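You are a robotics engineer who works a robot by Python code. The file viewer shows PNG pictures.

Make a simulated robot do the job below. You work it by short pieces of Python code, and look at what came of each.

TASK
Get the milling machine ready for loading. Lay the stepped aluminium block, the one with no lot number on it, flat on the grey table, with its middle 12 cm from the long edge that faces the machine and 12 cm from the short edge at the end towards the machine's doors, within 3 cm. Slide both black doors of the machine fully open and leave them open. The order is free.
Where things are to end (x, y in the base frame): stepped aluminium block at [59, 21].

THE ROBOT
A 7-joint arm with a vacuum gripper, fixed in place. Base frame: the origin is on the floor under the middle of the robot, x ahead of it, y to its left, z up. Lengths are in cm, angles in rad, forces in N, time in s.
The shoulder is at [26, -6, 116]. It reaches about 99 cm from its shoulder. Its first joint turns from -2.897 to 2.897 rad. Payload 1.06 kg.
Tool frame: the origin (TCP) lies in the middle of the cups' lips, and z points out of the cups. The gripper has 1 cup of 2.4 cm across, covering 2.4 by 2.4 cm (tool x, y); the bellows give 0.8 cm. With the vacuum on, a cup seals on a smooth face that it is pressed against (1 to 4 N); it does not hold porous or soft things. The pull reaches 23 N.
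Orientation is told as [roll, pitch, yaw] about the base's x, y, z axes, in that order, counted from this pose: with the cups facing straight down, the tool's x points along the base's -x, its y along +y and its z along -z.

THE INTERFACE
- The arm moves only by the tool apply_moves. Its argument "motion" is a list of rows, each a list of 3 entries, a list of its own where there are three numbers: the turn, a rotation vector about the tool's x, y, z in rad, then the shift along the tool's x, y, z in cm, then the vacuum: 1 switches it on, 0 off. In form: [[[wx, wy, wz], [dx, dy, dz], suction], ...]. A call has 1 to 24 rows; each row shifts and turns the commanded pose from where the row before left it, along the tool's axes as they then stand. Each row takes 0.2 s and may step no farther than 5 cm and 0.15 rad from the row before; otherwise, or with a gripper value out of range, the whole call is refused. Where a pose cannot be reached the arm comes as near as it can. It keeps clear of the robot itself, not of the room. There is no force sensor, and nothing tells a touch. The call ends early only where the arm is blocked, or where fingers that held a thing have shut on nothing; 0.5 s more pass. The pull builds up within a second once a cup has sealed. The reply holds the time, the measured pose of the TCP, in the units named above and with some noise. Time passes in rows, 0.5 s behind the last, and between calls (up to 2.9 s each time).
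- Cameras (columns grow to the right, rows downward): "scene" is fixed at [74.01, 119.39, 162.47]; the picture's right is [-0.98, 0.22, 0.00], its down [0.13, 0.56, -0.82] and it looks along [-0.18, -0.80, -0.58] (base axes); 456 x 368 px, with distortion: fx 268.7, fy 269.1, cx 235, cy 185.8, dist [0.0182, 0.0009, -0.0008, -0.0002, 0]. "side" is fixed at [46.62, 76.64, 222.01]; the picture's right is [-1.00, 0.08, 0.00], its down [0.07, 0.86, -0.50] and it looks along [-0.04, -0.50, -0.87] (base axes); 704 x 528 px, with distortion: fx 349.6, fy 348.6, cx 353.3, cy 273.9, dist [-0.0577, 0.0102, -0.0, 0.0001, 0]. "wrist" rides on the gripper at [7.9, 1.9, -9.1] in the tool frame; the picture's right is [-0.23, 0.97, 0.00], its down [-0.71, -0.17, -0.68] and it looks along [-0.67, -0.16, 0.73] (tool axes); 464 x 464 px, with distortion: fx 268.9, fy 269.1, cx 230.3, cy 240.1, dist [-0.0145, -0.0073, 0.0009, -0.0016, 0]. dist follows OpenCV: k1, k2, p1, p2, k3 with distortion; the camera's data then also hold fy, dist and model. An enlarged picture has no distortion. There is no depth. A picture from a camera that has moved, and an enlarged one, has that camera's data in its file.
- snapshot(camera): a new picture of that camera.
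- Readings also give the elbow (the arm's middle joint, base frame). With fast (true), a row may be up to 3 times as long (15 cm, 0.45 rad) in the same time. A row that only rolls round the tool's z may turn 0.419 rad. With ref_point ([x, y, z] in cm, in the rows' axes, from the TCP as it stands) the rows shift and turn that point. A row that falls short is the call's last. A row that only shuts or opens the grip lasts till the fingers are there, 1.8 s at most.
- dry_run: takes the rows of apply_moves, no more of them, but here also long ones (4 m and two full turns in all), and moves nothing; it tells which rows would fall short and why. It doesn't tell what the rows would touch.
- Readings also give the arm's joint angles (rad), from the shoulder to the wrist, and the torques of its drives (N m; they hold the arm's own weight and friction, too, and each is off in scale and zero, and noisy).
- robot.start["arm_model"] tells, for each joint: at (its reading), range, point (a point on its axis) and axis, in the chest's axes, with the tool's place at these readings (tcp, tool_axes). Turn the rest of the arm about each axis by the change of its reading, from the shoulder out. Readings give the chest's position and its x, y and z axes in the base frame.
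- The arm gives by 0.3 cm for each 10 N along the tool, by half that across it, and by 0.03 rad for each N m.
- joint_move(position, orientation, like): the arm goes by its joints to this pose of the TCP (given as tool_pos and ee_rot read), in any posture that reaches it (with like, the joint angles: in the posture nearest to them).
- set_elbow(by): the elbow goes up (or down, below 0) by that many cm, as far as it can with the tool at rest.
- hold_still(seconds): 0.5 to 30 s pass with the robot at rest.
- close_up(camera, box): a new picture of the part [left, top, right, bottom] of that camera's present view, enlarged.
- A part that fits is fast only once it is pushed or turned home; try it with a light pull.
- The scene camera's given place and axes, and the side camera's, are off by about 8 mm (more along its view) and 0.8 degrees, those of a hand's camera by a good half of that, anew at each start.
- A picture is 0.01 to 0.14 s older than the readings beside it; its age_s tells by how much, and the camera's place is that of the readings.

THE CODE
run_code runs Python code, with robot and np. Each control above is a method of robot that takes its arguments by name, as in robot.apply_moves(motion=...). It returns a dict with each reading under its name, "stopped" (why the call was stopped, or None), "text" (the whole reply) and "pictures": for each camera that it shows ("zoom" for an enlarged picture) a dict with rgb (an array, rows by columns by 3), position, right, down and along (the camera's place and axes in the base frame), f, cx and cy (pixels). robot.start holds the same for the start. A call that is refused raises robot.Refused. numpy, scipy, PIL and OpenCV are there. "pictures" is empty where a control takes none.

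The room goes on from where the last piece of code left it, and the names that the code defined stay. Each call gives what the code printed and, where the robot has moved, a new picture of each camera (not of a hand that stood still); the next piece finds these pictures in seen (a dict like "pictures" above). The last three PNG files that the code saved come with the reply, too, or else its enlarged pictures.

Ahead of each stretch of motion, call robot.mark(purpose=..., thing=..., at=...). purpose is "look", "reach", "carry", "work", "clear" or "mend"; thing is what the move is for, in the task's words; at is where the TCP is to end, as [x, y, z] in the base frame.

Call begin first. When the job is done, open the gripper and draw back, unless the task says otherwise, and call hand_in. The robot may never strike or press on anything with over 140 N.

Request:
begin()

```text
The code runs in /workdir/runs/start0.
time: 0.0
tool_pos: [29.17, -32.14, 129.58]
ee_rot: [-0.001, 0.0, 0.001]
joint angles: [1.091, -0.37, -0.073, 2.224, -0.028, 1.288, -1.152]
joint torques: [0.31, -1.49, -0.16, -6.0, -0.8, -0.02, -0.07]
elbow: [20.45, 3.6, 156.09]
chest position: [26.11, -0.01, 115.92]
chest axes: [[1.0, 0.0002, -0.0007], [-0.0002, 1.0, 0.0004], [0.0007, -0.0004, 1.0]]
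at 0 s; pictures: scene, wrist, side
```

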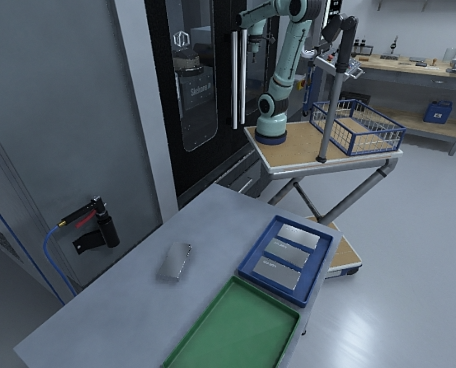

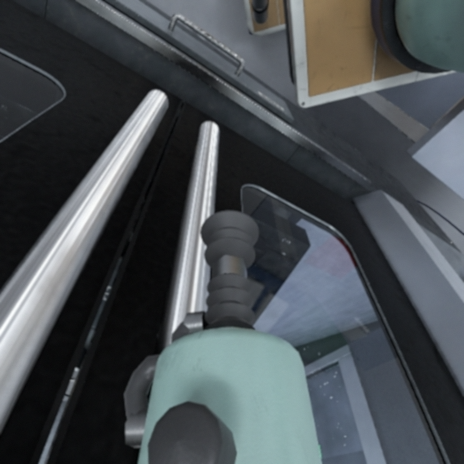

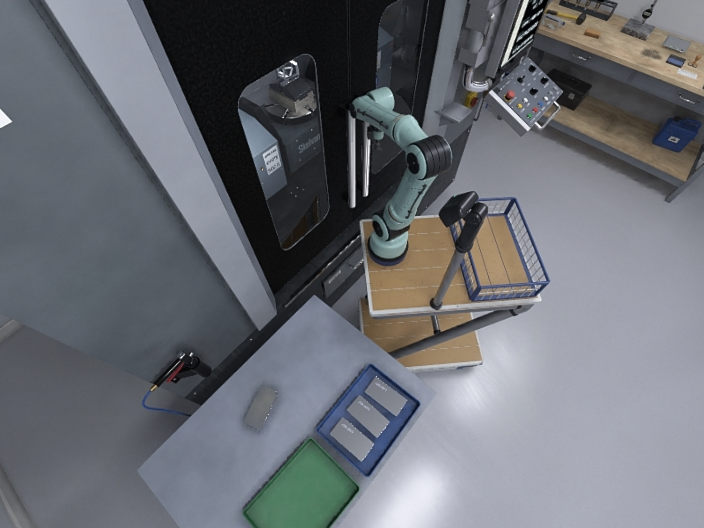

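```python
import json
s=robot.start
for k,v in s.items():
    if k!='pictures': print(k, v)
for c,p in s['pictures'].items():
    print(c,{k:(v if k!='rgb' else v.shape) for k,v in p.items()})
from PIL import Image
for c,p in s['pictures'].items():
    im=Image.fromarray(p['rgb']); im.resize((im.width*2,im.height*2),Image.LANCZOS).save(f'{c}0.png')
```

```text
stopped None
text time: 0.0
tool_pos: [29.17, -32.14, 129.58]
ee_rot: [-0.001, 0.0, 0.001]
joint angles: [1.091, -0.37, -0.073, 2.224, -0.028, 1.288, -1.152]
joint torques: [0.31, -1.49, -0.16, -6.0, -0.8, -0.02, -0.07]
elbow: [20.45, 3.6, 156.09]
chest position: [26.11, -0.01, 115.92]
chest axes: [[1.0, 0.0002, -0.0007], [-0.0002, 1.0, 0.0004], [0.0007, -0.0004, 1.0]]
time 0.0
tool_pos [29.17, -32.14, 129.58]
ee_rot [-0.001, 0.0, 0.001]
joint angles [1.091, -0.37, -0.073, 2.224, -0.028, 1.288, -1.152]
joint torques [0.31, -1.49, -0.16, -6.0, -0.8, -0.02, -0.07]
elbow [20.45, 3.6, 156.09]
chest position [26.11, -0.01, 115.92]
chest axes [[1.0, 0.0002, -0.0007], [-0.0002, 1.0, 0.0004], [0.0007, -0.0004, 1.0]]
arm_model {'at': [1.09101, -0.37001, -0.07278, 2.22372, -0.02705, 1.28753, -1.15157], 'range': [[-2.86234, 2.86234], [-1.46608, 2.05949], [-2.56563, 2.56563], [0.03491, 2.56563], [-2.86234, 2.86234], [-2.00713, 2.00713], [-3.00197, 3.00197]], 'point': [[-0.07, -5.96, -14.95], [-0.08, -5.96, 0.05], [-2.16, -1.98, 11.61], [-5.57, 3.92, 40.01], [-0.63, -7.42, 40.53], [2.91, -32.05, 33.57], [2.91, -32.05, 26.57]], 'axis': [[0.0007, -0.0004, -1.0], [0.8871, 0.4616, 0.0005], [-0.1676, 0.3211, 0.9321], [0.916, 0.4003, 0.0268], [0.3914, -0.8768, -0.2793], [0.9133, 0.4074, 0.0008], [0.0008, 0.0001, -1.0]], 'slides': [False, False, False, False, False, False, False], 'tcp': [2.92, -32.05, 13.77], 'tool_axes': [[-1.0, -0.0003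, -0.0008], [-0.0003, 1.0, 0.0001], [0.0008, 0.0001, -1.0]]}
scene {'position': array([ 74.01, 119.39, 162.47]), 'right': array([-0.9753,  0.2208,  0.    ]), 'down': array([ 0.127 ,  0.5611, -0.818 ]), 'along': array([-0.1806, -0.7978, -0.5753]), 'f': 268.7, 'cx': 235.0, 'cy': 185.8, 'fy': 269.1, 'dist': array([ 0.0182,  0.0009, -0.0008, -0.0002,  0.    ]), 'model': 'radial', 'age_s': 0.023, 'rgb': (368, 456, 3)}
wrist {'position': array([ 21.24, -30.28, 138.65]), 'right': array([ 2.348e-01,  9.721e-01, -5.000e-04]), 'down': array([ 0.7093, -0.171 ,  0.6838]), 'along': array([ 0.6646, -0.161 , -0.7296]), 'f': 268.9, 'cx': 230.3, 'cy': 240.1, 'fy': 269.1, 'dist': array([-0.0145, -0.0073,  0.0009, -0.0016,  0.    ]), 'model': 'radial', 'age_s': 0.026, 'rgb': (464, 464, 3)}
side {'position': array([ 46.62,  76.64, 222.01]), 'right': array([-0.9966,  0.0826,  0.    ]), 'down': array([ 0.0715,  0.8631, -0.4999]), 'along': array([-0.0413, -0.4982, -0.8661]), 'f': 349.6, 'cx': 353.3, 'cy': 273.9, 'fy': 348.6, 'dist': array([-0.0577,  0.0102, -0.    ,  0.0001,  0.    ]), 'model': 'radial', 'age_s': 0.03, 'rgb': (528, 704, 3)}
at 0 s; pictures: scene0.png, wrist0.png, side0.png
```

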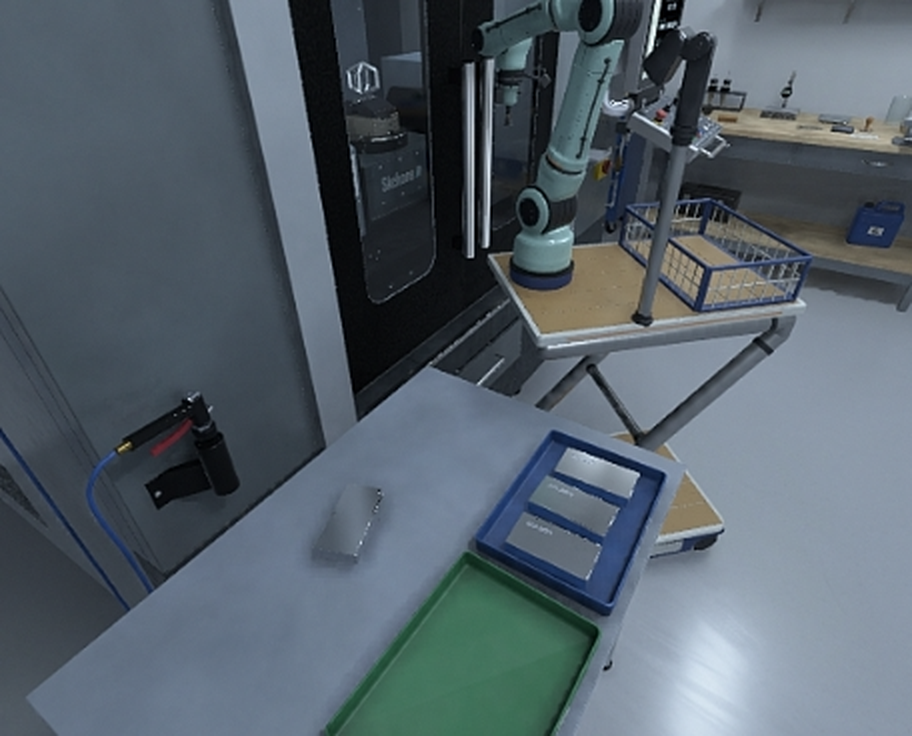

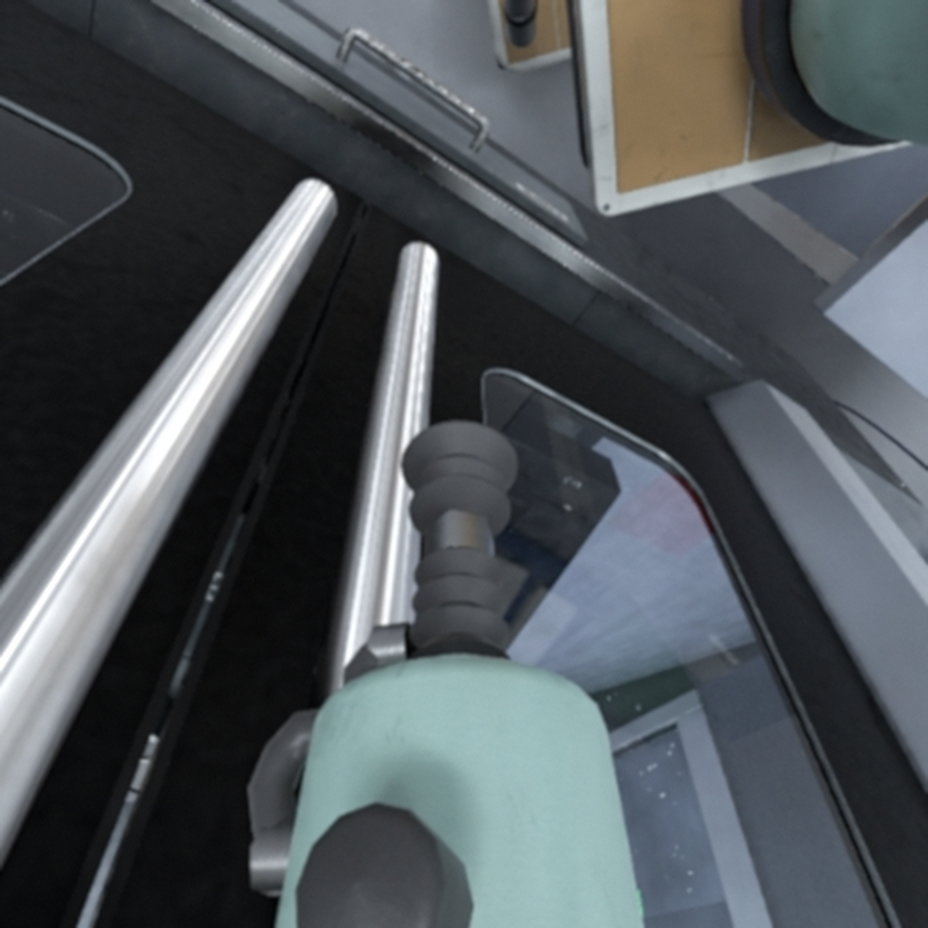

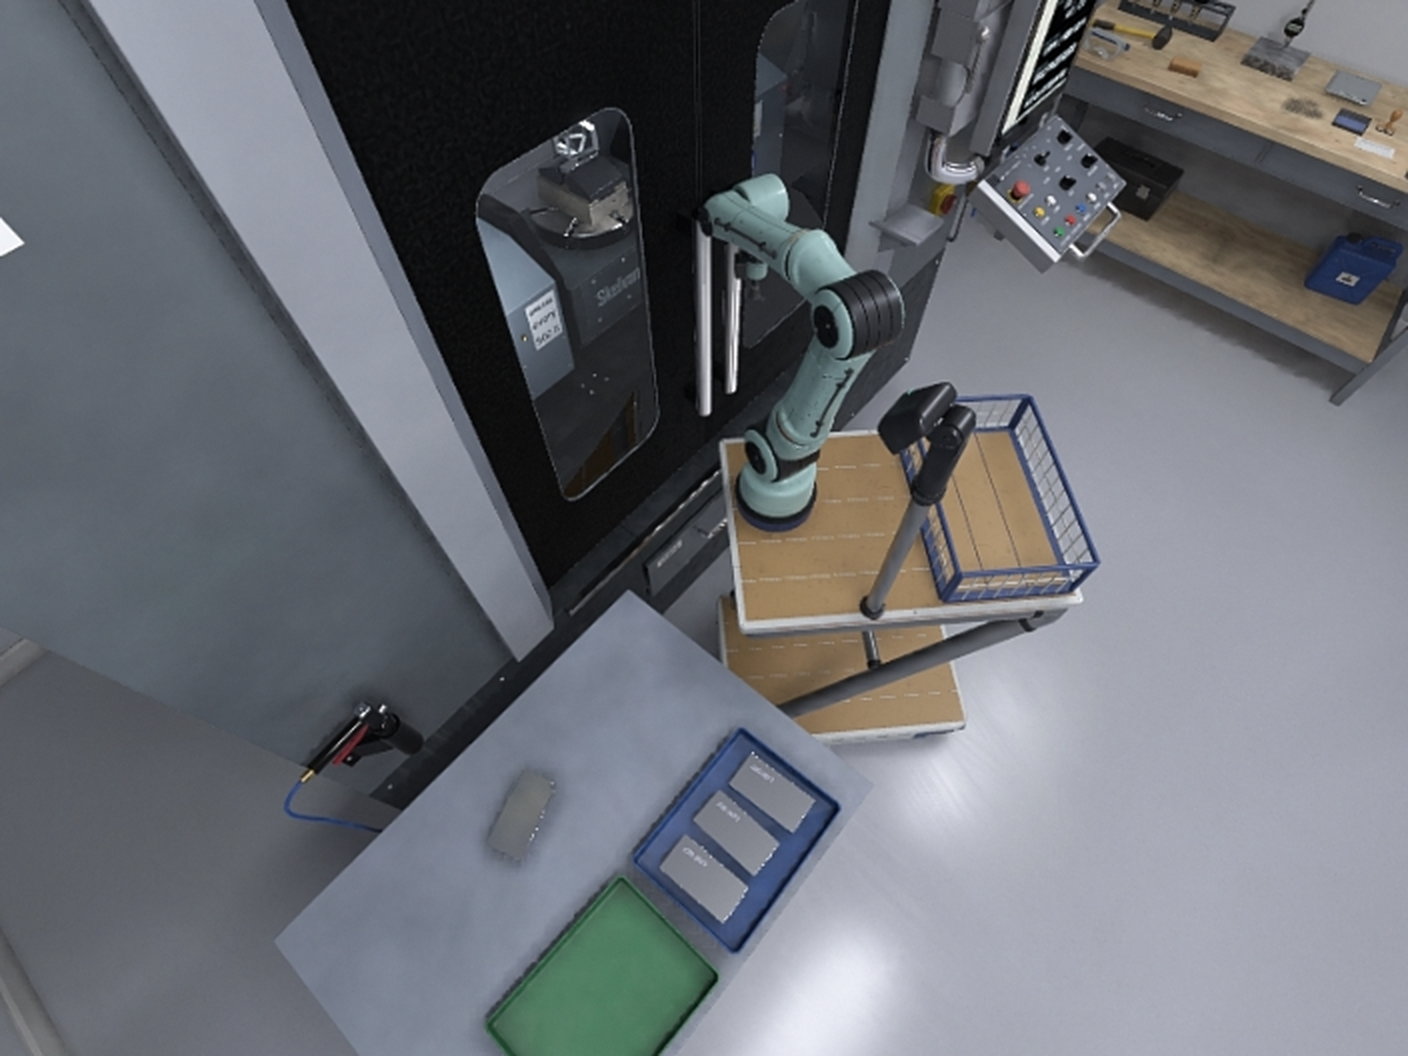

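```python
Z={}
def zoom(name,cam,box):
    r=robot.close_up(camera=cam,box=box)
    p=r['pictures']['zoom']; Z[name]=p
    Image.fromarray(p['rgb']).save(name+'.png')
    print(name,{k:(v if k!='rgb' else v.shape) for k,v in p.items()})
    return p
zoom('blk_side','side',[222,370,302,450])
zoom('blk_scene','scene',[140,225,210,295])
zoom('h_side','side',[310,80,430,220])
```

```text
blk_side {'position': array([ 46.62,  76.64, 222.01]), 'right': array([-0.9966,  0.0826,  0.    ]), 'down': array([ 0.0715,  0.8631, -0.4999]), 'along': array([-0.0413, -0.4982, -0.8661]), 'f': 2192.1, 'cx': 934.7, 'cy': -607.8, 'age_s': 0.03, 'rgb': (525, 704, 3)}
blk_scene {'position': array([ 74.01, 119.39, 162.47]), 'right': array([-0.9753,  0.2208,  0.    ]), 'down': array([ 0.127 ,  0.5611, -0.818 ]), 'along': array([-0.1806, -0.7978, -0.5753]), 'f': 1435.8, 'cx': 547.6, 'cy': -208.7, 'age_s': 0.023, 'rgb': (373, 456, 3)}
h_side {'position': array([ 46.62,  76.64, 222.01]), 'right': array([-0.9966,  0.0826,  0.    ]), 'down': array([ 0.0715,  0.8631, -0.4999]), 'along': array([-0.0413, -0.4982, -0.8661]), 'f': 1272.0, 'cx': 289.9, 'cy': 721.7, 'age_s': 0.03, 'rgb': (525, 704, 3)}
at 0 s; pictures: blk_side.png, blk_scene.png, h_side.png
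```

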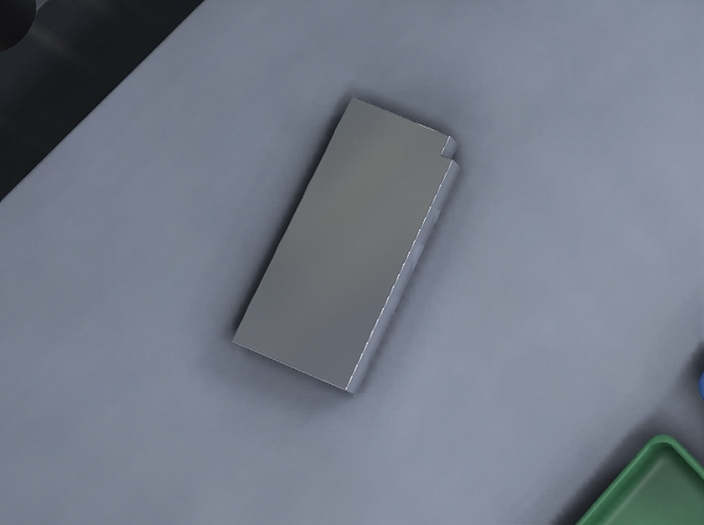

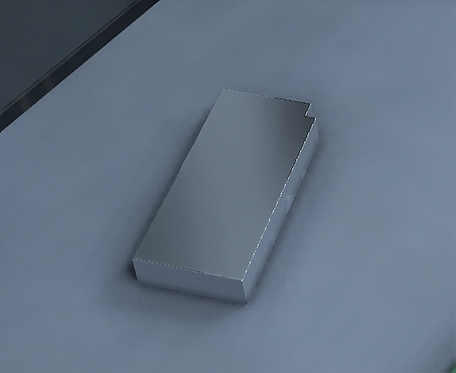

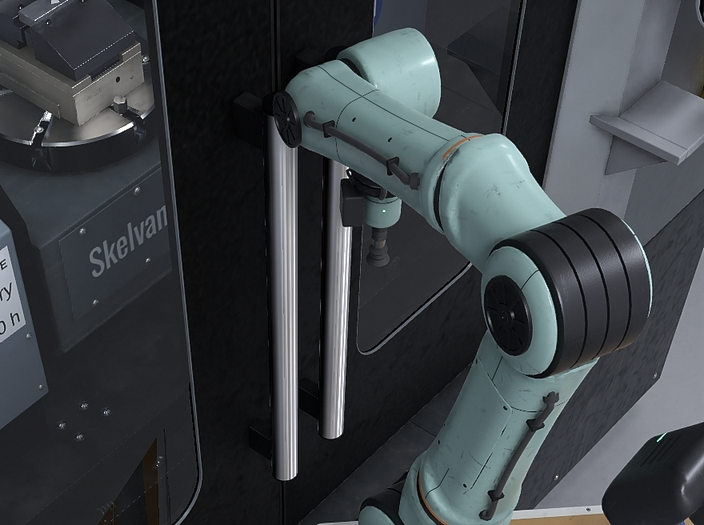

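```python
zoom('h_scene','scene',[205,10,295,140])
zoom('door_side','side',[200,150,400,340])
zoom('door_scene','scene',[130,60,290,240])
```

```text
h_scene {'position': array([ 74.01, 119.39, 162.47]), 'right': array([-0.9753,  0.2208,  0.    ]), 'down': array([ 0.127 ,  0.5611, -0.818 ]), 'along': array([-0.1806, -0.7978, -0.5753]), 'f': 780.3, 'cx': 184.5, 'cy': 504.9, 'age_s': 0.023, 'rgb': (373, 456, 3)}
door_side {'position': array([ 46.62,  76.64, 222.01]), 'right': array([-0.9966,  0.0826,  0.    ]), 'down': array([ 0.0715,  0.8631, -0.4999]), 'along': array([-0.0413, -0.4982, -0.8661]), 'f': 947.0, 'cx': 499.6, 'cy': 342.7, 'age_s': 0.03, 'rgb': (525, 704, 3)}
door_scene {'position': array([ 74.01, 119.39, 162.47]), 'right': array([-0.9753,  0.2208,  0.    ]), 'down': array([ 0.127 ,  0.5611, -0.818 ]), 'along': array([-0.1806, -0.7978, -0.5753]), 'f': 559.0, 'cx': 279.6, 'cy': 259.8, 'age_s': 0.023, 'rgb': (373, 456, 3)}
at 0 s; pictures: h_scene.png, door_side.png, door_scene.png
```

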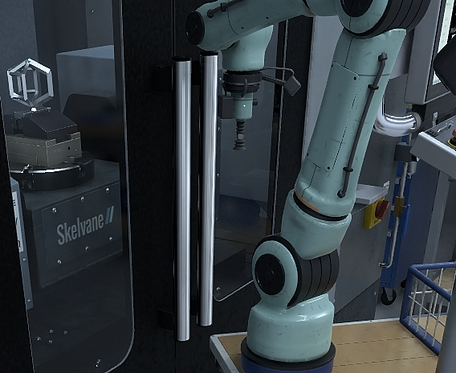

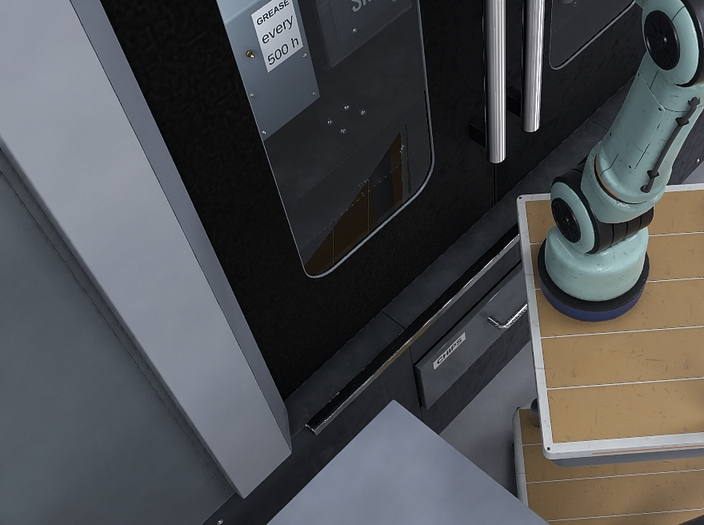

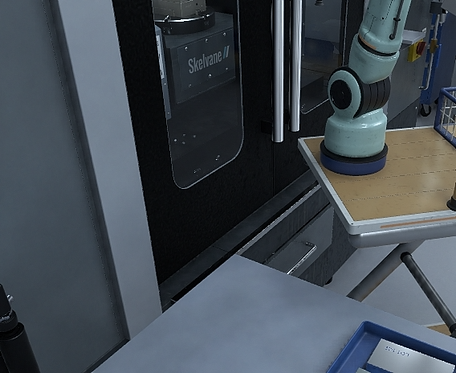

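```python
import cv2
from scipy.spatial.transform import Rotation as Rot
np.set_printoptions(precision=2,suppress=True)
S0=robot.start['pictures']
def Kd(p):
    K=np.array([[p['f'],0,p['cx']],[0,p.get('fy',p['f']),p['cy']],[0,0,1.]])
    d=np.array(p.get('dist',np.zeros(5)),float)
    return K,d
def Rc(p): return np.array([p['right'],p['down'],p['along']],float).T
def ray(p,uv):
    K,d=Kd(p)
    x=cv2.undistortPoints(np.array([[uv]],float),K,d)[0,0]
    v=Rc(p)@np.array([x[0],x[1],1.]); return np.array(p['position'],float),v/np.linalg.norm(v)
def proj(p,P):
    K,d=Kd(p); P=np.atleast_2d(np.array(P,float))
    Q=(P-p['position'])@Rc(p)
    return cv2.projectPoints(Q,np.zeros(3),np.zeros(3),K,d)[0][:,0]
def tri(*obs):
    A=np.zeros((3,3));b=np.zeros(3);rs=[]
    for p,uv in obs:
        o,v=ray(p,uv);M=np.eye(3)-np.outer(v,v);A+=M;b+=M@o;rs.append((o,M))
    P=np.linalg.solve(A,b)
    return P,[round(float(np.linalg.norm(M@(P-o))),2) for o,M in rs]
def onz(p,uv,z):
    o,v=ray(p,uv);return o+v*(z-o[2])/v[2]
bs,bc=Z['blk_side'],Z['blk_scene']
for a,b in [((353,98),(224,89)),((447,136),(310,103)),((452,160),(316,118)),((346,390),(242,280)),((233,342),(133,259)),((353,393),(246,304))]:
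    print('blk',*tri((bs,a),(bc,b)))
print('table corner',*tri((Z['door_side'],(394,401)),(Z['door_scene'],(235,254))))
print('table c2',*tri((S0['side'],(436,392)),(S0['scene'],(342.5,233))))
print('table c3',*tri((S0['side'],(137.5,470)),(S0['scene'],(13.5,347.5))))
print('tcp',*tri((Z['h_side'],(378,260)),(Z['h_scene'],(240,149))))
print('hL bottom',*tri((Z['h_side'],(286,474)),(Z['h_scene'],(183.5,339))), *tri((Z['h_side'],(286,474)),(Z['h_scene'],(183.5,339)),(S0['wrist'],(209.5,128))))
print('hR bottom',*tri((Z['h_side'],(331,432)),(Z['h_scene'],(205.5,324))),*tri((Z['h_side'],(331,432)),(Z['h_scene'],(205.5,324)),(S0['wrist'],(158,99))))
```

```text
blk [80.06 44.28 85.61] [0.74, 0.74]
blk [74.23 46.99 85.64] [0.67, 0.67]
blk [73.93 48.37 85.51] [0.68, 0.68]
blk [79.7  60.51 85.22] [0.69, 0.69]
blk [86.34 57.47 85.32] [0.73, 0.73]
blk [79.81 60.43 82.68] [0.63, 0.63]
table corner [58.86  6.53 84.23] [0.87, 0.87]
table c2 [12.78 51.73 82.67] [0.5, 0.5]
table c3 [124.29  71.16  83.11] [0.83, 0.83]
tcp [ 29.66 -27.73 133.64] [0.7, 0.7]
hL bottom [ 38.77 -33.64  95.25] [0.82, 0.82] [ 37.85 -37.39  92.55] [1.35, 1.43, 0.8]
hR bottom [ 32.27 -40.18  95.46] [0.83, 0.83] [ 31.3  -43.77  93.1 ] [1.34, 1.29, 0.72]
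at 0 s; pictures: none, as the robot has not moved
```

```python
def zc(name,cam,c,w,h=None):
    h=h or w
    r=robot.close_up(camera=cam,box=[c[0]-w/2,c[1]-h/2,c[0]+w/2,c[1]+h/2])
    p=r['pictures']['zoom']; Z[name]=p
    Image.fromarray(p['rgb']).save(name+'.png'); print(name,p['f'],p['rgb'].shape)
    return p
zc('tcp_side','side',(379,135),80,60)
zc('tcp_scene','scene',(255,45),60,50)
zc('w_top','wrist',(330,110),220,220)
```

```text
tcp_side 2955.0 (525, 704, 3)
tcp_scene 2037.4 (373, 456, 3)
w_top 539.6 (464, 464, 3)
at 0 s; pictures: tcp_side.png, tcp_scene.png, w_top.png
```

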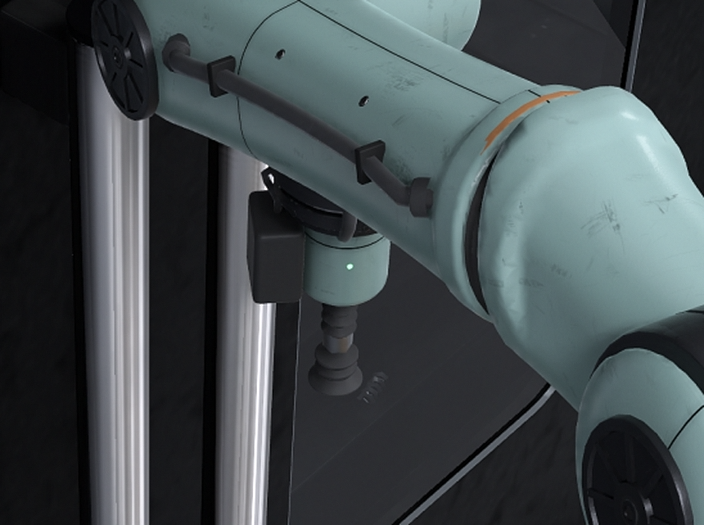

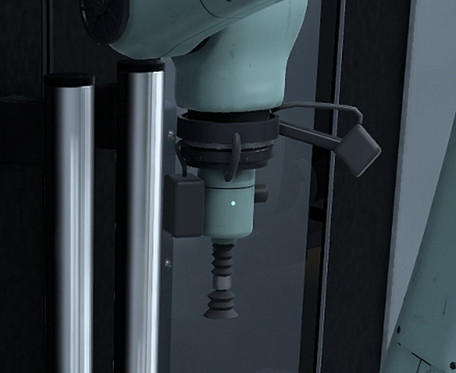

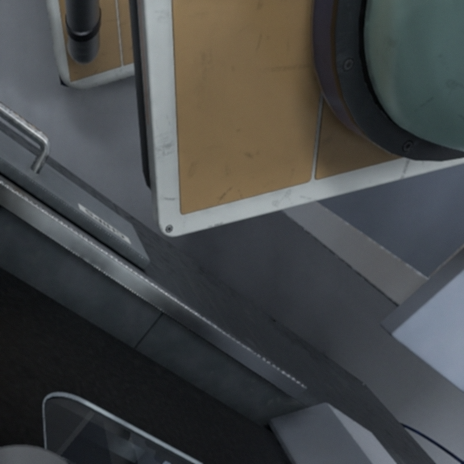

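```python
zc('cart_side','side',(385,270),150,112)
zc('cart_scene','scene',(270,145),80,65)
zc('w_h','wrist',(185,100),160,160)
```

```text
cart_side 1622.9 (525, 704, 3)
cart_scene 1533.8 (373, 456, 3)
w_h 759.2 (464, 464, 3)
at 0 s; pictures: cart_side.png, cart_scene.png, w_h.png
```

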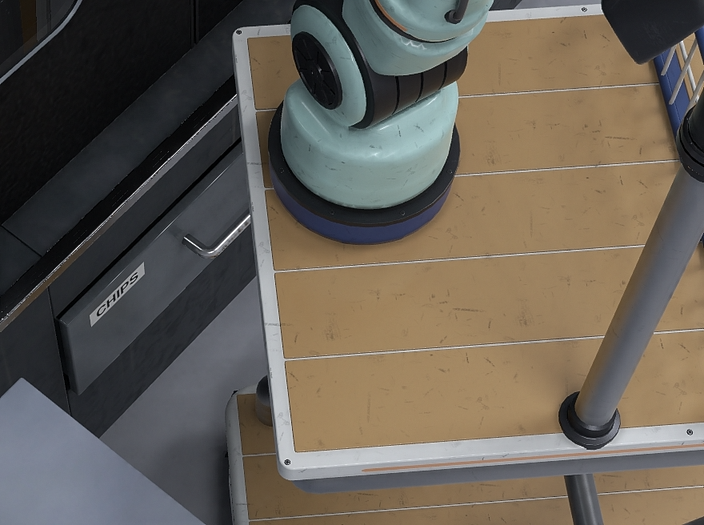

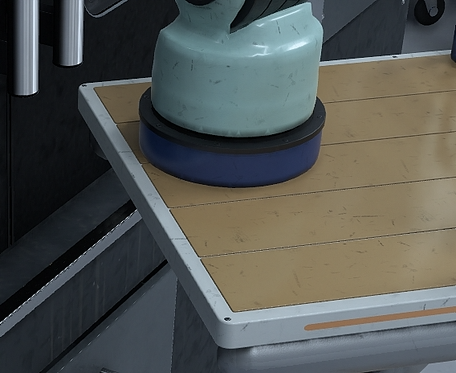

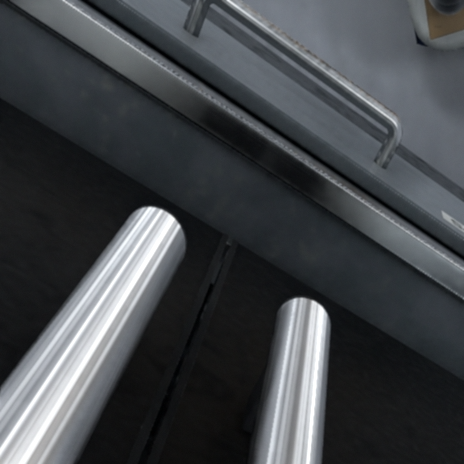

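```python
zc('tc_side','side',(295,295),110,82)
zc('tc_scene','scene',(205,195),100,82)
zc('w_tc','wrist',(390,170),140,140)
```

```text
tc_side 2216.2 (525, 704, 3)
tc_scene 1222.9 (373, 456, 3)
w_tc 851.1 (464, 464, 3)
at 0 s; pictures: tc_side.png, tc_scene.png, w_tc.png
```

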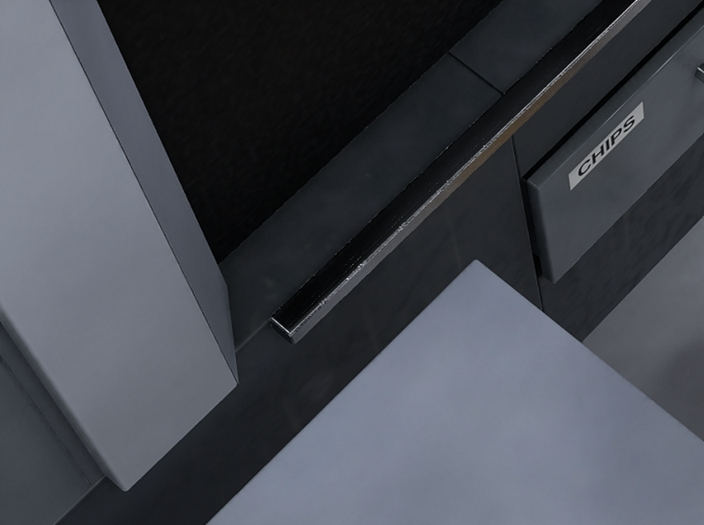

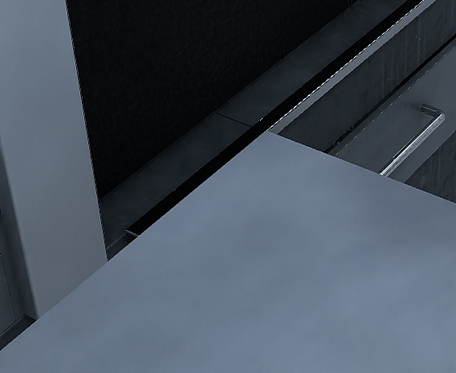

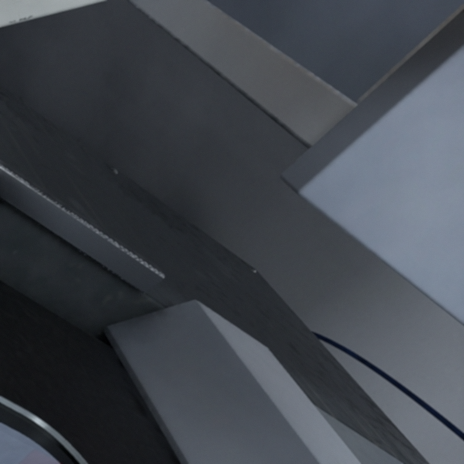

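```python
zc('tr_side','side',(380,418),150,112)
zc('tr_scene','scene',(290,262),120,98)
```

```text
tr_side 1572.2 (525, 704, 3)
tr_scene 1023.9 (373, 456, 3)
at 0 s; pictures: tr_side.png, tr_scene.png
```

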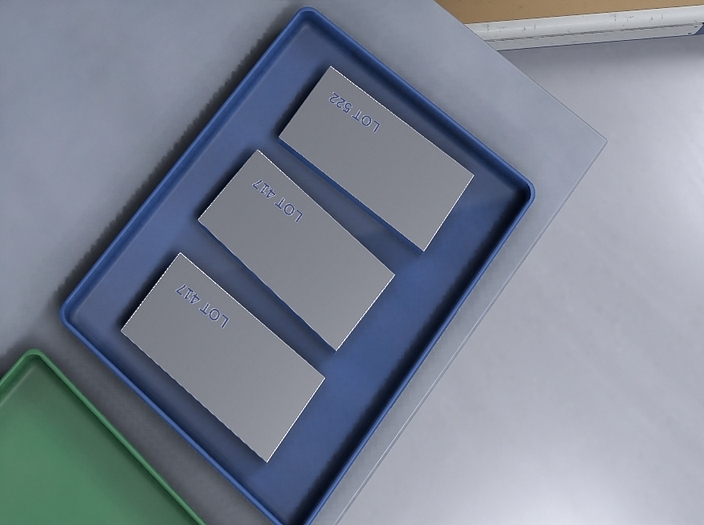

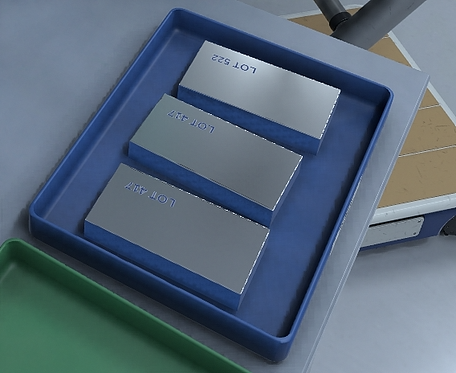

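```python
zc('t3_side','side',(160,455),80,60)
zc('t3_scene','scene',(35,335),66,54)
zc('w_cup','wrist',(230,240),100,100)
```

```text
t3_side 2760.4 (525, 704, 3)
t3_scene 1871.8 (373, 456, 3)
w_cup 1246.3 (464, 464, 3)
at 0 s; pictures: t3_side.png, t3_scene.png, w_cup.png
```

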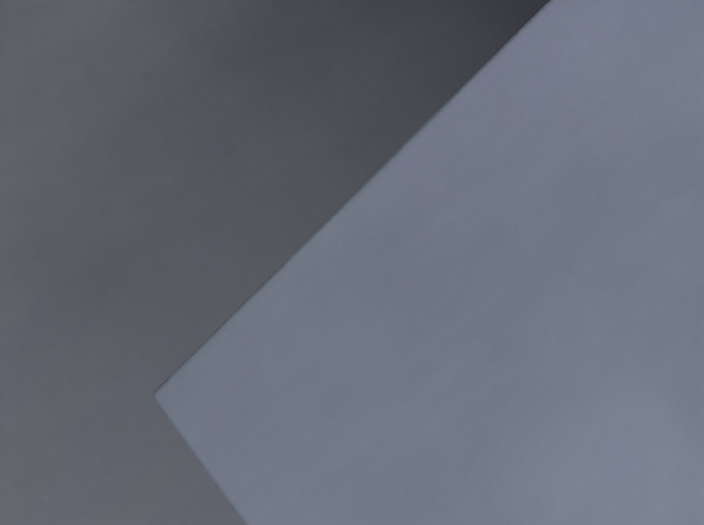

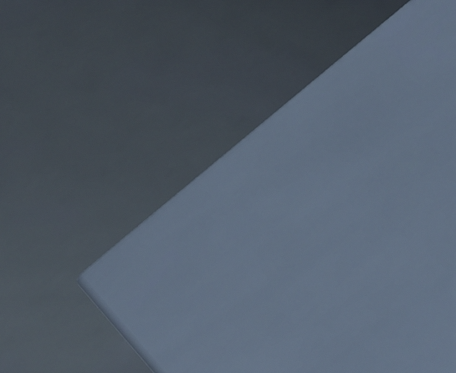

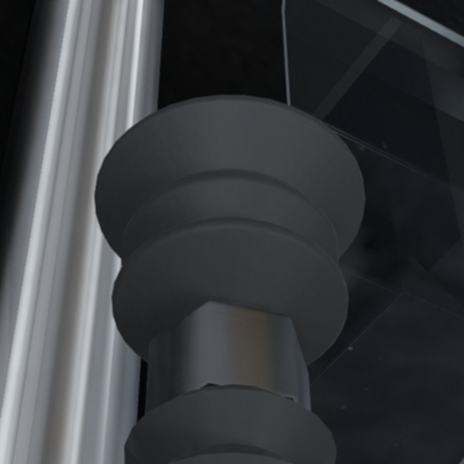

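```python
zc('r_side','side',(430,110),200,150)
zc('win_side','side',(285,100),200,150)
zc('win_scene','scene',(195,75),110,90)
```

```text
r_side 1148.6 (525, 704, 3)
win_side 1144.6 (525, 704, 3)
win_scene 1117.4 (373, 456, 3)
at 0 s; pictures: r_side.png, win_side.png, win_scene.png
```

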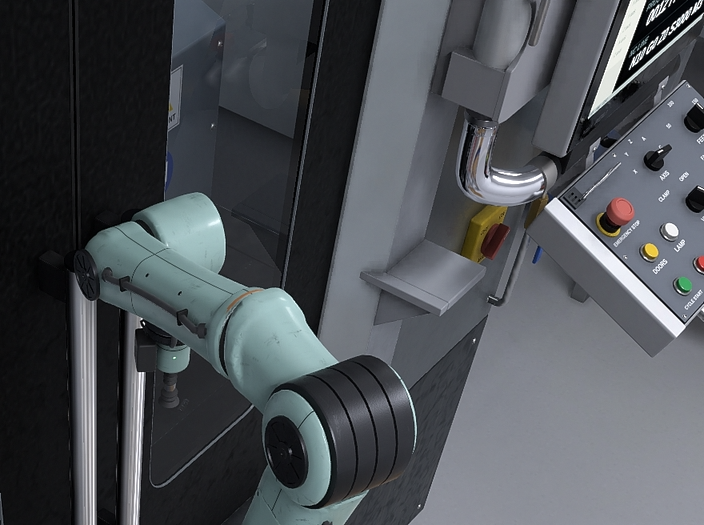

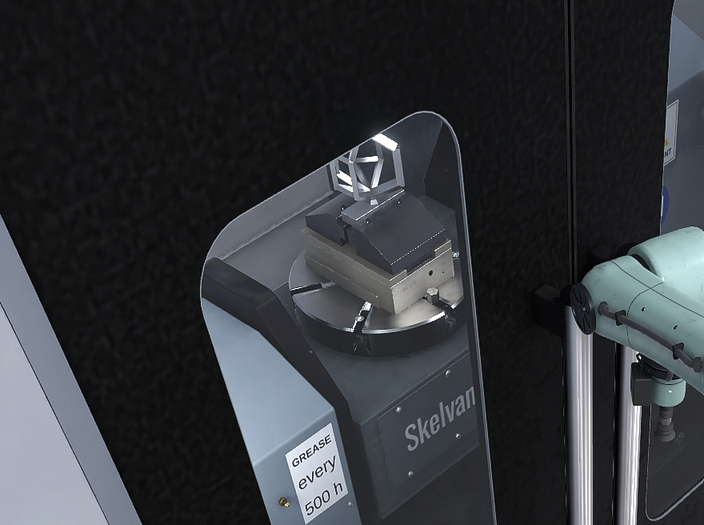

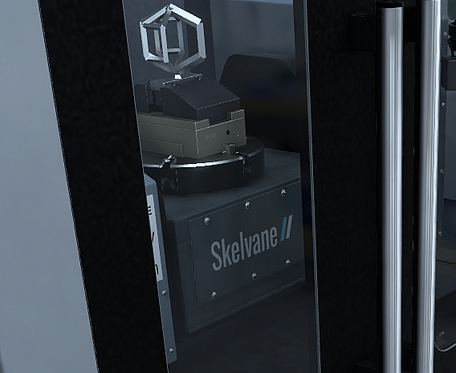

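```python
from scipy.optimize import least_squares
def camof(n):
    if n.startswith('w'+'_') or n=='wrist': return 'wrist'
    return 'side' if 'side' in n else 'scene'
for c in S0: Z[c]=S0[c]
OBS={
'tcp':[('tcp_side',(335.5,379)),('tcp_scene',(221,316))],
'led':[('tcp_side',(350,266.5)),('tcp_scene',(233,203.5))],
's1':[('cart_side',(238.5,32)),('cart_scene',(83,86))],
's2':[('cart_side',(287.5,462)),('cart_scene',(227,319)),('w_top',(169,229))],
's3':[('cart_side',(584,10)),('cart_scene',(394,57))],
'w2':[('cart_side',(295,452)),('cart_scene',(232.5,311.5)),('w_top',(180.5,214.5))],
'w3':[('cart_side',(285.5,360)),('cart_scene',(200,257)),('w_top',(313,181))],
't1':[('tc_side',(475,260)),('tc_scene',(267,130.5)),('w_tc',(298,191))],
't2':[('tr_side',(607,141)),('tr_scene',(430,72))],
't3':[('t3_side',(154,396)),('t3_scene',(78,278))],
'seam':[('tc_side',(449,52)),('tc_scene',(215,112)),('w_top',(134,348))],
'seam2':[('tc_side',(503,94)),('tc_scene',(251,126)),('w_top',(163,313))],
'post':[('tc_side',(238,384)),('w_tc',(197,300))],
'b1':[('blk_side',(353,98)),('blk_scene',(224,89))],
'b2':[('blk_side',(447,136)),('blk_scene',(310,103))],
'b3':[('blk_side',(452,160)),('blk_scene',(315,118))],
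'b4':[('blk_side',(346,390)),('blk_scene',(242,280))],
'b5':[('blk_side',(233,342)),('blk_scene',(133,259))],
'b4b':[('blk_side',(353,393)),('blk_scene',(246,304))],
'l1':[('tr_side',(331,66)),('tr_scene',(206,41))],
'l2':[('tr_side',(474,176)),('tr_scene',(340,90))],
'l3':[('tr_side',(267,462)),('tr_scene',(240,294))],
'l4':[('tr_side',(121,329)),('tr_scene',(84,220))],
'l5':[('tr_side',(395,275)),('tr_scene',(302,156))],
'k1':[('win_side',(398.5,409)),('win_scene',(207,220.5))],
'k2':[('win_side',(447,372)),('win_scene',(247.5,205))],
'k3':[('win_side',(410,473)),('win_scene',(213.5,294))],
'k4':[('win_side',(457,435)),('win_scene',(254,276))],
'hLb':[('h_side',(286,472)),('cart_scene',(23,90)),('w_h',(303.5,323))],
'hRb':[('h_side',(331,430.5)),('cart_scene',(68,60.5)),('w_h',(156,236))],
}
KNOWN={'tcp':([29.1,-32.1,129.63],0.1)}
cams=['side','scene','wrist']
def corr(p,x):
    q=dict(p);R=Rc(p);U,_,V=np.linalg.svd(R);R=U@V
    q['position']=np.array(p['position'])+R@x[:3]
    R2=R@Rot.from_rotvec(x[3:]).as_matrix()
    q['right'],q['down'],q['along']=R2.T
    return q
def extra(P):
    r=[]
    r+=[(P['t1'][2]-P['t2'][2])/0.1,(P['t1'][2]-P['t3'][2])/0.1,(P['t1'][2]-P['b4b'][2])/0.2]
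    r+=[(P['s1'][2]-P['s2'][2])/0.1,(P['s1'][2]-P['s3'][2])/0.1,(P['s1'][0]-P['s2'][0])/0.1,(P['s1'][1]-P['s3'][1])/0.1,(P['s1'][1]+P['s2'][1])/0.5]
    r+=[(P['hLb'][2]-P['hRb'][2])/0.1]
    r+=[(P['b1'][2]-P[k][2])/0.1 for k in ['b2','b3','b4','b5']]
    a=P['t2']-P['t1'];b=P['t3']-P['t1'];a/=np.linalg.norm(a);b/=np.linalg.norm(b)
    r+=[a@b/0.002]
    return r
def bundle():
    names=list(OBS)
    x0=np.r_[np.zeros(18),np.concatenate([tri(*[(Z[n],uv) for n,uv in OBS[k]])[0] if len(OBS[k])>1 else KNOWN[k][0] for k in names])]
    def f(x,verbose=False):
        C={c:x[6*i:6*i+6] for i,c in enumerate(cams)}
        P={k:x[18+3*i:21+3*i] for i,k in enumerate(names)}
        r=[];cache={}
        for c in cams:
            s=0.55 if c=='wrist' else 1
            r+=list(C[c][:3]/(np.array([.6,.6,1.0])*s))+list(C[c][3:]/(0.011*s))
        for k in names:
            for n,uv in OBS[k]:
                if n not in cache: cache[n]=corr(Z[n],C[camof(n)])
                e=(proj(cache[n],P[k])[0]-uv)
                r+=list(e/(2.5 if k[0]=='h' else 1.0))
                if verbose and np.abs(e).max()>1.5: print(k,n,e)
            if k in KNOWN: r+=list((P[k]-KNOWN[k][0])/KNOWN[k][1])
        return np.array(r+extra(P))
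    s=least_squares(f,x0,loss='soft_l1',f_scale=2,x_scale='jac')
    f(s.x,True)
    cov=np.linalg.inv(s.jac.T@s.jac);sd=np.sqrt(np.diag(cov))
    C={c:s.x[6*i:6*i+6] for i,c in enumerate(cams)}
    P={k:s.x[18+3*i:21+3*i] for i,k in enumerate(names)}
    for c in C: print(c,C[c][:3],np.degrees(C[c][3:]))
    for i,k in enumerate(names): print(k,P[k],sd[18+3*i:21+3*i])
    print('cost',s.cost)
    return C,P
C,P=bundle()
a=P['t2']-P['t1'];b=P['t3']-P['t1'];print(np.linalg.norm(a),np.linalg.norm(b));a/=np.linalg.norm(a);b/=np.linalg.norm(b)
print('target',P['t1']+12*a+12*b,a,b)
print(proj(corr(Z['w_cup'],C['wrist']),[29.17,-32.14,129.58]),proj(Z['w_cup'],[29.17,-32.14,129.58]))
```

```text
s2 w_top [204.99  -8.75]
w2 cart_side [ 1.25 -4.38]
w2 cart_scene [-0.7   2.13]
w2 w_top [184.97   1.08]
w3 w_top [ 0.66 48.9 ]
t1 tc_scene [-0.91 -2.38]
t1 w_tc [-241.26   -5.91]
seam tc_side [-2.59  1.38]
seam tc_scene [ 2.18 -3.07]
seam w_top [-19.07  -8.92]
seam2 tc_scene [ 2.7  -0.73]
seam2 w_top [-35.08   5.02]
hLb h_side [ 9.86 -7.3 ]
hLb cart_scene [-0.28 46.25]
hLb w_h [1.37 5.62]
hRb h_side [ 24.16 -67.9 ]
hRb cart_scene [1.37 4.61]
hRb w_h [ 3.23 55.69]
side [ 0.47 -1.52  0.26] [-0.61 -0.54 -0.  ]
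scene [ 0.08 -0.26  0.73] [-1.18  0.02 -0.04]
wrist [  0.09  18.73 -60.66] [-0.83 -2.35 -0.12]
tcp [ 29.1  -32.05 129.54] [0.1  0.1  0.11]
led [ 29.08 -30.2  137.08] [0.12 0.2  0.16]
s1 [ 35.98 -22.69  96.9 ] [0.16 0.2  0.25]
s2 [35.94 22.41 96.87] [0.17 0.25 0.26]
s3 [  2.04 -22.65  96.88] [0.22 0.21 0.26]
w2 [34.99 21.14 96.47] [0.21 0.43 0.39]
w3 [35.02 13.   96.93] [0.18 0.28 0.31]
t1 [59.49  4.98 80.77] [0.23 0.27 0.38]
t2 [12.59 51.82 80.79] [0.29 0.38 0.38]
t3 [126.32  71.48  80.78] [0.54 0.49 0.39]
seam [ 62.79 -21.57  66.05] [0.28 0.52 0.77]
seam2 [ 58.33 -17.6   65.33] [0.25 0.36 0.48]
post [72.87 19.59 95.56] [0.28 0.34 0.58]
b1 [80.91 43.89 82.97] [0.32 0.36 0.36]
b2 [74.98 46.64 82.98] [0.3  0.36 0.36]
b3 [74.69 48.08 82.95] [0.3  0.37 0.36]
b4 [80.47 60.49 82.99] [0.34 0.41 0.37]
b5 [87.25 57.37 82.99] [0.36 0.41 0.37]
b4b [80.59 60.48 80.55] [0.34 0.42 0.39]
l1 [35.77 44.   82.98] [0.24 0.35 0.4 ]
l2 [24.81 54.04 83.12] [0.26 0.38 0.42]
l3 [44.12 73.73 83.17] [0.28 0.46 0.43]
l4 [55.04 63.42 82.9 ] [0.28 0.42 0.42]
l5 [32.46 61.17 83.15] [0.26 0.41 0.42]
k1 [ 62.73 -59.44 113.12] [0.22 0.5  0.32]
k2 [ 55.74 -66.59 113.17] [0.22 0.55 0.33]
k3 [ 62.77 -59.16 101.85] [0.23 0.52 0.37]
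k4 [ 55.5  -66.75 101.8 ] [0.22 0.58 0.38]
hLb [ 36.72 -47.95  79.44] [0.36 0.82 0.85]
hRb [ 26.02 -67.41  79.42] [0.48 1.19 0.84]
cost 2021.2015401671442
66.2820807163635 94.27934308211837
target [59.51 21.93 80.77] [-0.71  0.71  0.  ] [0.71 0.71 0.  ]
[[ 284.35 -112.02]] [[238.97 205.99]]
at 0 s; pictures: none, as the robot has not moved
```

```python
OBS['s1']=[('cart_side',(238.5,32)),('cart_scene',(83,86)),('w_top',(169,229))]
OBS['s2']=OBS['s2'][:2];OBS['w2']=OBS['w2'][:2];OBS['w3']=OBS['w3'][:2]
OBS['w1']=[('cart_side',(248,38)),('cart_scene',(93,87)),('w_top',(180.5,214.5))]
OBS['w4']=[('cart_side',(255.5,111)),('cart_scene',(116,123)),('w_top',(313,181))]
C,P=bundle()
a=P['t2']-P['t1'];b=P['t3']-P['t1'];print(np.linalg.norm(a),np.linalg.norm(b));a/=np.linalg.norm(a);b/=np.linalg.norm(b)
print('target',P['t1']+12*a+12*b,a,b,np.degrees(np.arctan2(b[1],b[0])))
print(proj(corr(Z['w_cup'],C['wrist']),[29.17,-32.14,129.58]),proj(Z['w_cup'],[29.17,-32.14,129.58]))
```

```text
seam tc_scene [1.63 0.34]
seam2 tc_scene [1.62 0.24]
side [ 0.38 -0.22 -0.16] [-0.13 -0.53  0.03]
scene [-0.03  0.56  0.42] [-0.92  0.03 -0.04]
wrist [0.06 0.13 0.08] [-0.44 -0.03  0.31]
tcp [ 29.1  -32.1  129.63] [0.1 0.1 0.1]
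led [ 29.09 -30.18 137.21] [0.11 0.19 0.15]
s1 [ 36.03 -22.81  96.89] [0.15 0.16 0.22]
s2 [36.01 22.77 96.87] [0.16 0.23 0.23]
s3 [  1.93 -22.78  96.88] [0.2  0.17 0.23]
w2 [35.27 21.92 96.92] [0.18 0.26 0.28]
w3 [35.18 13.28 97.01] [0.17 0.25 0.27]
t1 [59.58  4.54 80.  ] [0.22 0.22 0.31]
t2 [12.44 51.77 80.05] [0.27 0.35 0.32]
t3 [126.75  71.54  79.99] [0.52 0.45 0.33]
seam [ 62.91 -23.01  64.49] [0.25 0.24 0.4 ]
seam2 [ 58.49 -18.5   64.53] [0.23 0.23 0.39]
post [79.5   6.04 65.01] [0.3  0.26 0.44]
b1 [81.12 43.92 82.49] [0.31 0.33 0.32]
b2 [75.16 46.68 82.51] [0.29 0.33 0.32]
b3 [74.87 48.13 82.48] [0.29 0.34 0.32]
b4 [80.66 60.6  82.49] [0.32 0.38 0.32]
b5 [87.46 57.46 82.49] [0.35 0.37 0.32]
b4b [80.8  60.53 79.93] [0.33 0.38 0.34]
l1 [35.84 44.09 82.64] [0.22 0.33 0.37]
l2 [24.87 54.17 82.76] [0.24 0.36 0.38]
l3 [44.22 73.9  82.66] [0.26 0.43 0.38]
l4 [55.16 63.54 82.42] [0.26 0.39 0.37]
l5 [32.53 61.32 82.74] [0.25 0.38 0.38]
k1 [ 62.88 -60.   113.18] [0.22 0.49 0.31]
k2 [ 55.84 -67.24 113.25] [0.21 0.53 0.31]
k3 [ 62.91 -59.79 101.84] [0.22 0.51 0.35]
k4 [ 55.59 -67.49 101.8 ] [0.22 0.56 0.36]
hLb [ 38.96 -38.23  90.01] [0.2  0.27 0.33]
hRb [ 32.02 -45.2   90.01] [0.2  0.32 0.33]
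w1 [ 35.21 -21.98  97.04] [0.14 0.16 0.23]
w4 [ 35.24 -13.17  97.1 ] [0.15 0.17 0.22]
cost 13.422476825455174
66.73024463055478 94.87611641810304
target [59.6  21.51 80.01] [-0.71  0.71  0.  ] [ 0.71  0.71 -0.  ] 44.925432431743985
[[233.6  182.54]] [[238.97 205.99]]
at 0 s; pictures: none, as the robot has not moved
```

```python
def CZ(n): return corr(Z[n],C[camof(n)])
ang=np.radians(45.0)
U=np.array([np.cos(ang),np.sin(ang),0]);N=np.array([-np.sin(ang),np.cos(ang),0]);EZ=np.array([0,0,1.])
M=np.array([U,N,EZ])
def un(P): return M@np.array(P)
def base(u,n,z): return M.T@np.array([u,n,z],float)
def onn(p,uv,n):
    o,v=ray(p,uv);return un(o+v*(n-o@N)/(v@N))
for k in ['hLb','hRb','seam','seam2','post','t1','s1','k1','k2']: print(k,un(P[k]))
print('shoulder',un([26.03,-5.97,115.97]))
def rect(p,n,u0,u1,z0,z1,s=12):
    us=np.arange(u1,u0,-1/s);zs=np.arange(z1,z0,-1/s)
    uu,zz=np.meshgrid(us,zs);Pts=np.stack([uu,np.full_like(uu,n),zz],-1).reshape(-1,3)@M
    q=proj(p,Pts).reshape(len(zs),len(us),2).astype(np.float32)
    return cv2.remap(p['rgb'],q[...,0],q[...,1],cv2.INTER_LINEAR)
zc('w_win','wrist',(300,230),160,160)
zc('w_hh','wrist',(130,250),240,240)
zc('wb_side','side',(320,210),130,98)
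```

```text
hLb [  0.52 -54.58  90.01]
hRb [ -9.32 -54.6   90.01]
seam [ 28.21 -60.75  64.49]
seam2 [ 28.28 -54.44  64.53]
post [ 60.48 -51.95  65.01]
t1 [ 45.33 -38.92  80.  ]
s1 [  9.35 -41.61  96.89]
k1 [  2.04 -86.89 113.18]
k2 [ -8.07 -87.03 113.25]
shoulder [ 14.18 -22.63 115.97]
w_win 771.6 (464, 464, 3)
w_hh 511.9 (464, 464, 3)
wb_side 1844.5 (525, 704, 3)
at 0 s; pictures: w_win.png, w_hh.png, wb_side.png
```

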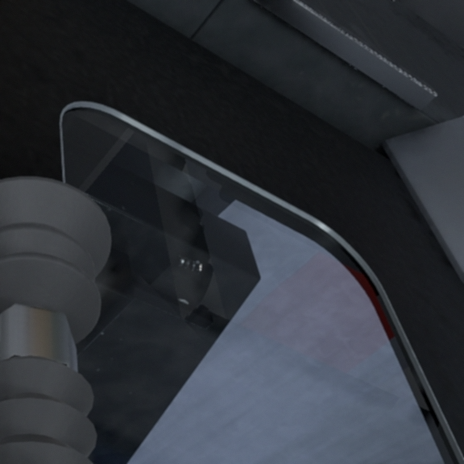

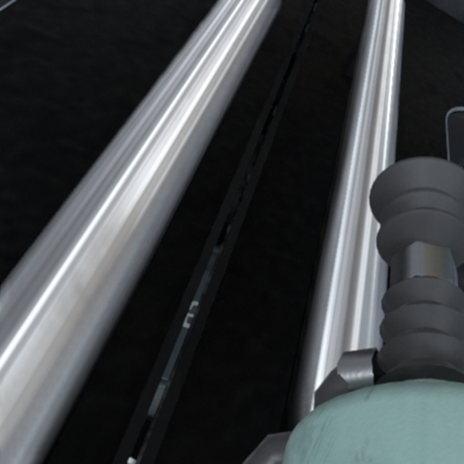

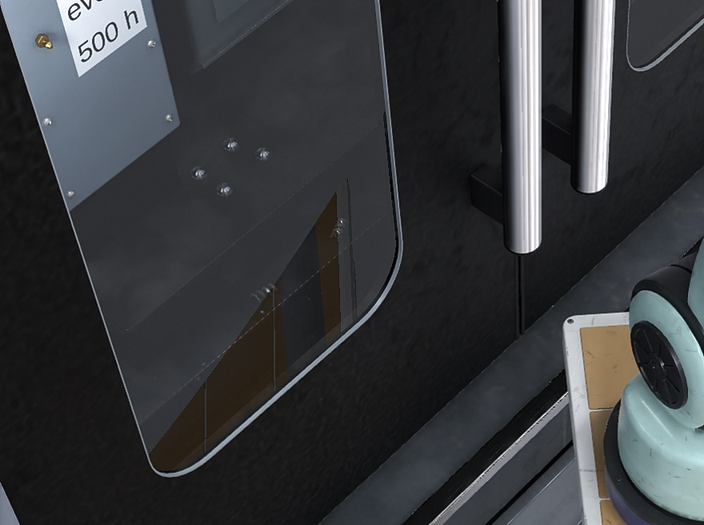

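```python
def gam(a,g=0.55): return (255*(a/255.)**g).astype(np.uint8)
def grid(im,u0,u1,z0,z1,s,step=5):
    im=im.copy()
    for u in np.arange(np.ceil(u0/step)*step,u1,step):
        x=int((u1-u)*s);cv2.line(im,(x,0),(x,8),(255,255,0),1);cv2.putText(im,str(int(u)),(x-8,20),0,0.35,(255,255,0))
    for z in np.arange(np.ceil(z0/step)*step,z1,step):
        y=int((z1-z)*s);cv2.line(im,(0,y),(8,y),(255,255,0),1);cv2.putText(im,str(int(z)),(10,y+4),0,0.35,(255,255,0))
    return im
ims=[]
for n0 in (-60,-61):
    a=[cv2.cvtColor(gam(rect(CZ(k),n0,-10,50,75,115,12)),cv2.COLOR_RGB2GRAY) for k in ['wb_side','w_win','door_scene']]
    ims.append(grid(np.stack(a,-1),-10,50,75,115,12))
Image.fromarray(np.vstack(ims)).save('a.png')
Image.fromarray(grid(gam(rect(CZ('side'),-60.6,-110,110,55,175,5)),-110,110,55,175,5,10)).save('b.png')
Image.fromarray(cv2.resize(gam(Z['tcp_scene']['rgb']),None,fx=2,fy=2,interpolation=cv2.INTER_CUBIC)).save('c.png')
```

```text
at 0 s; pictures: a.png, b.png, c.png
```

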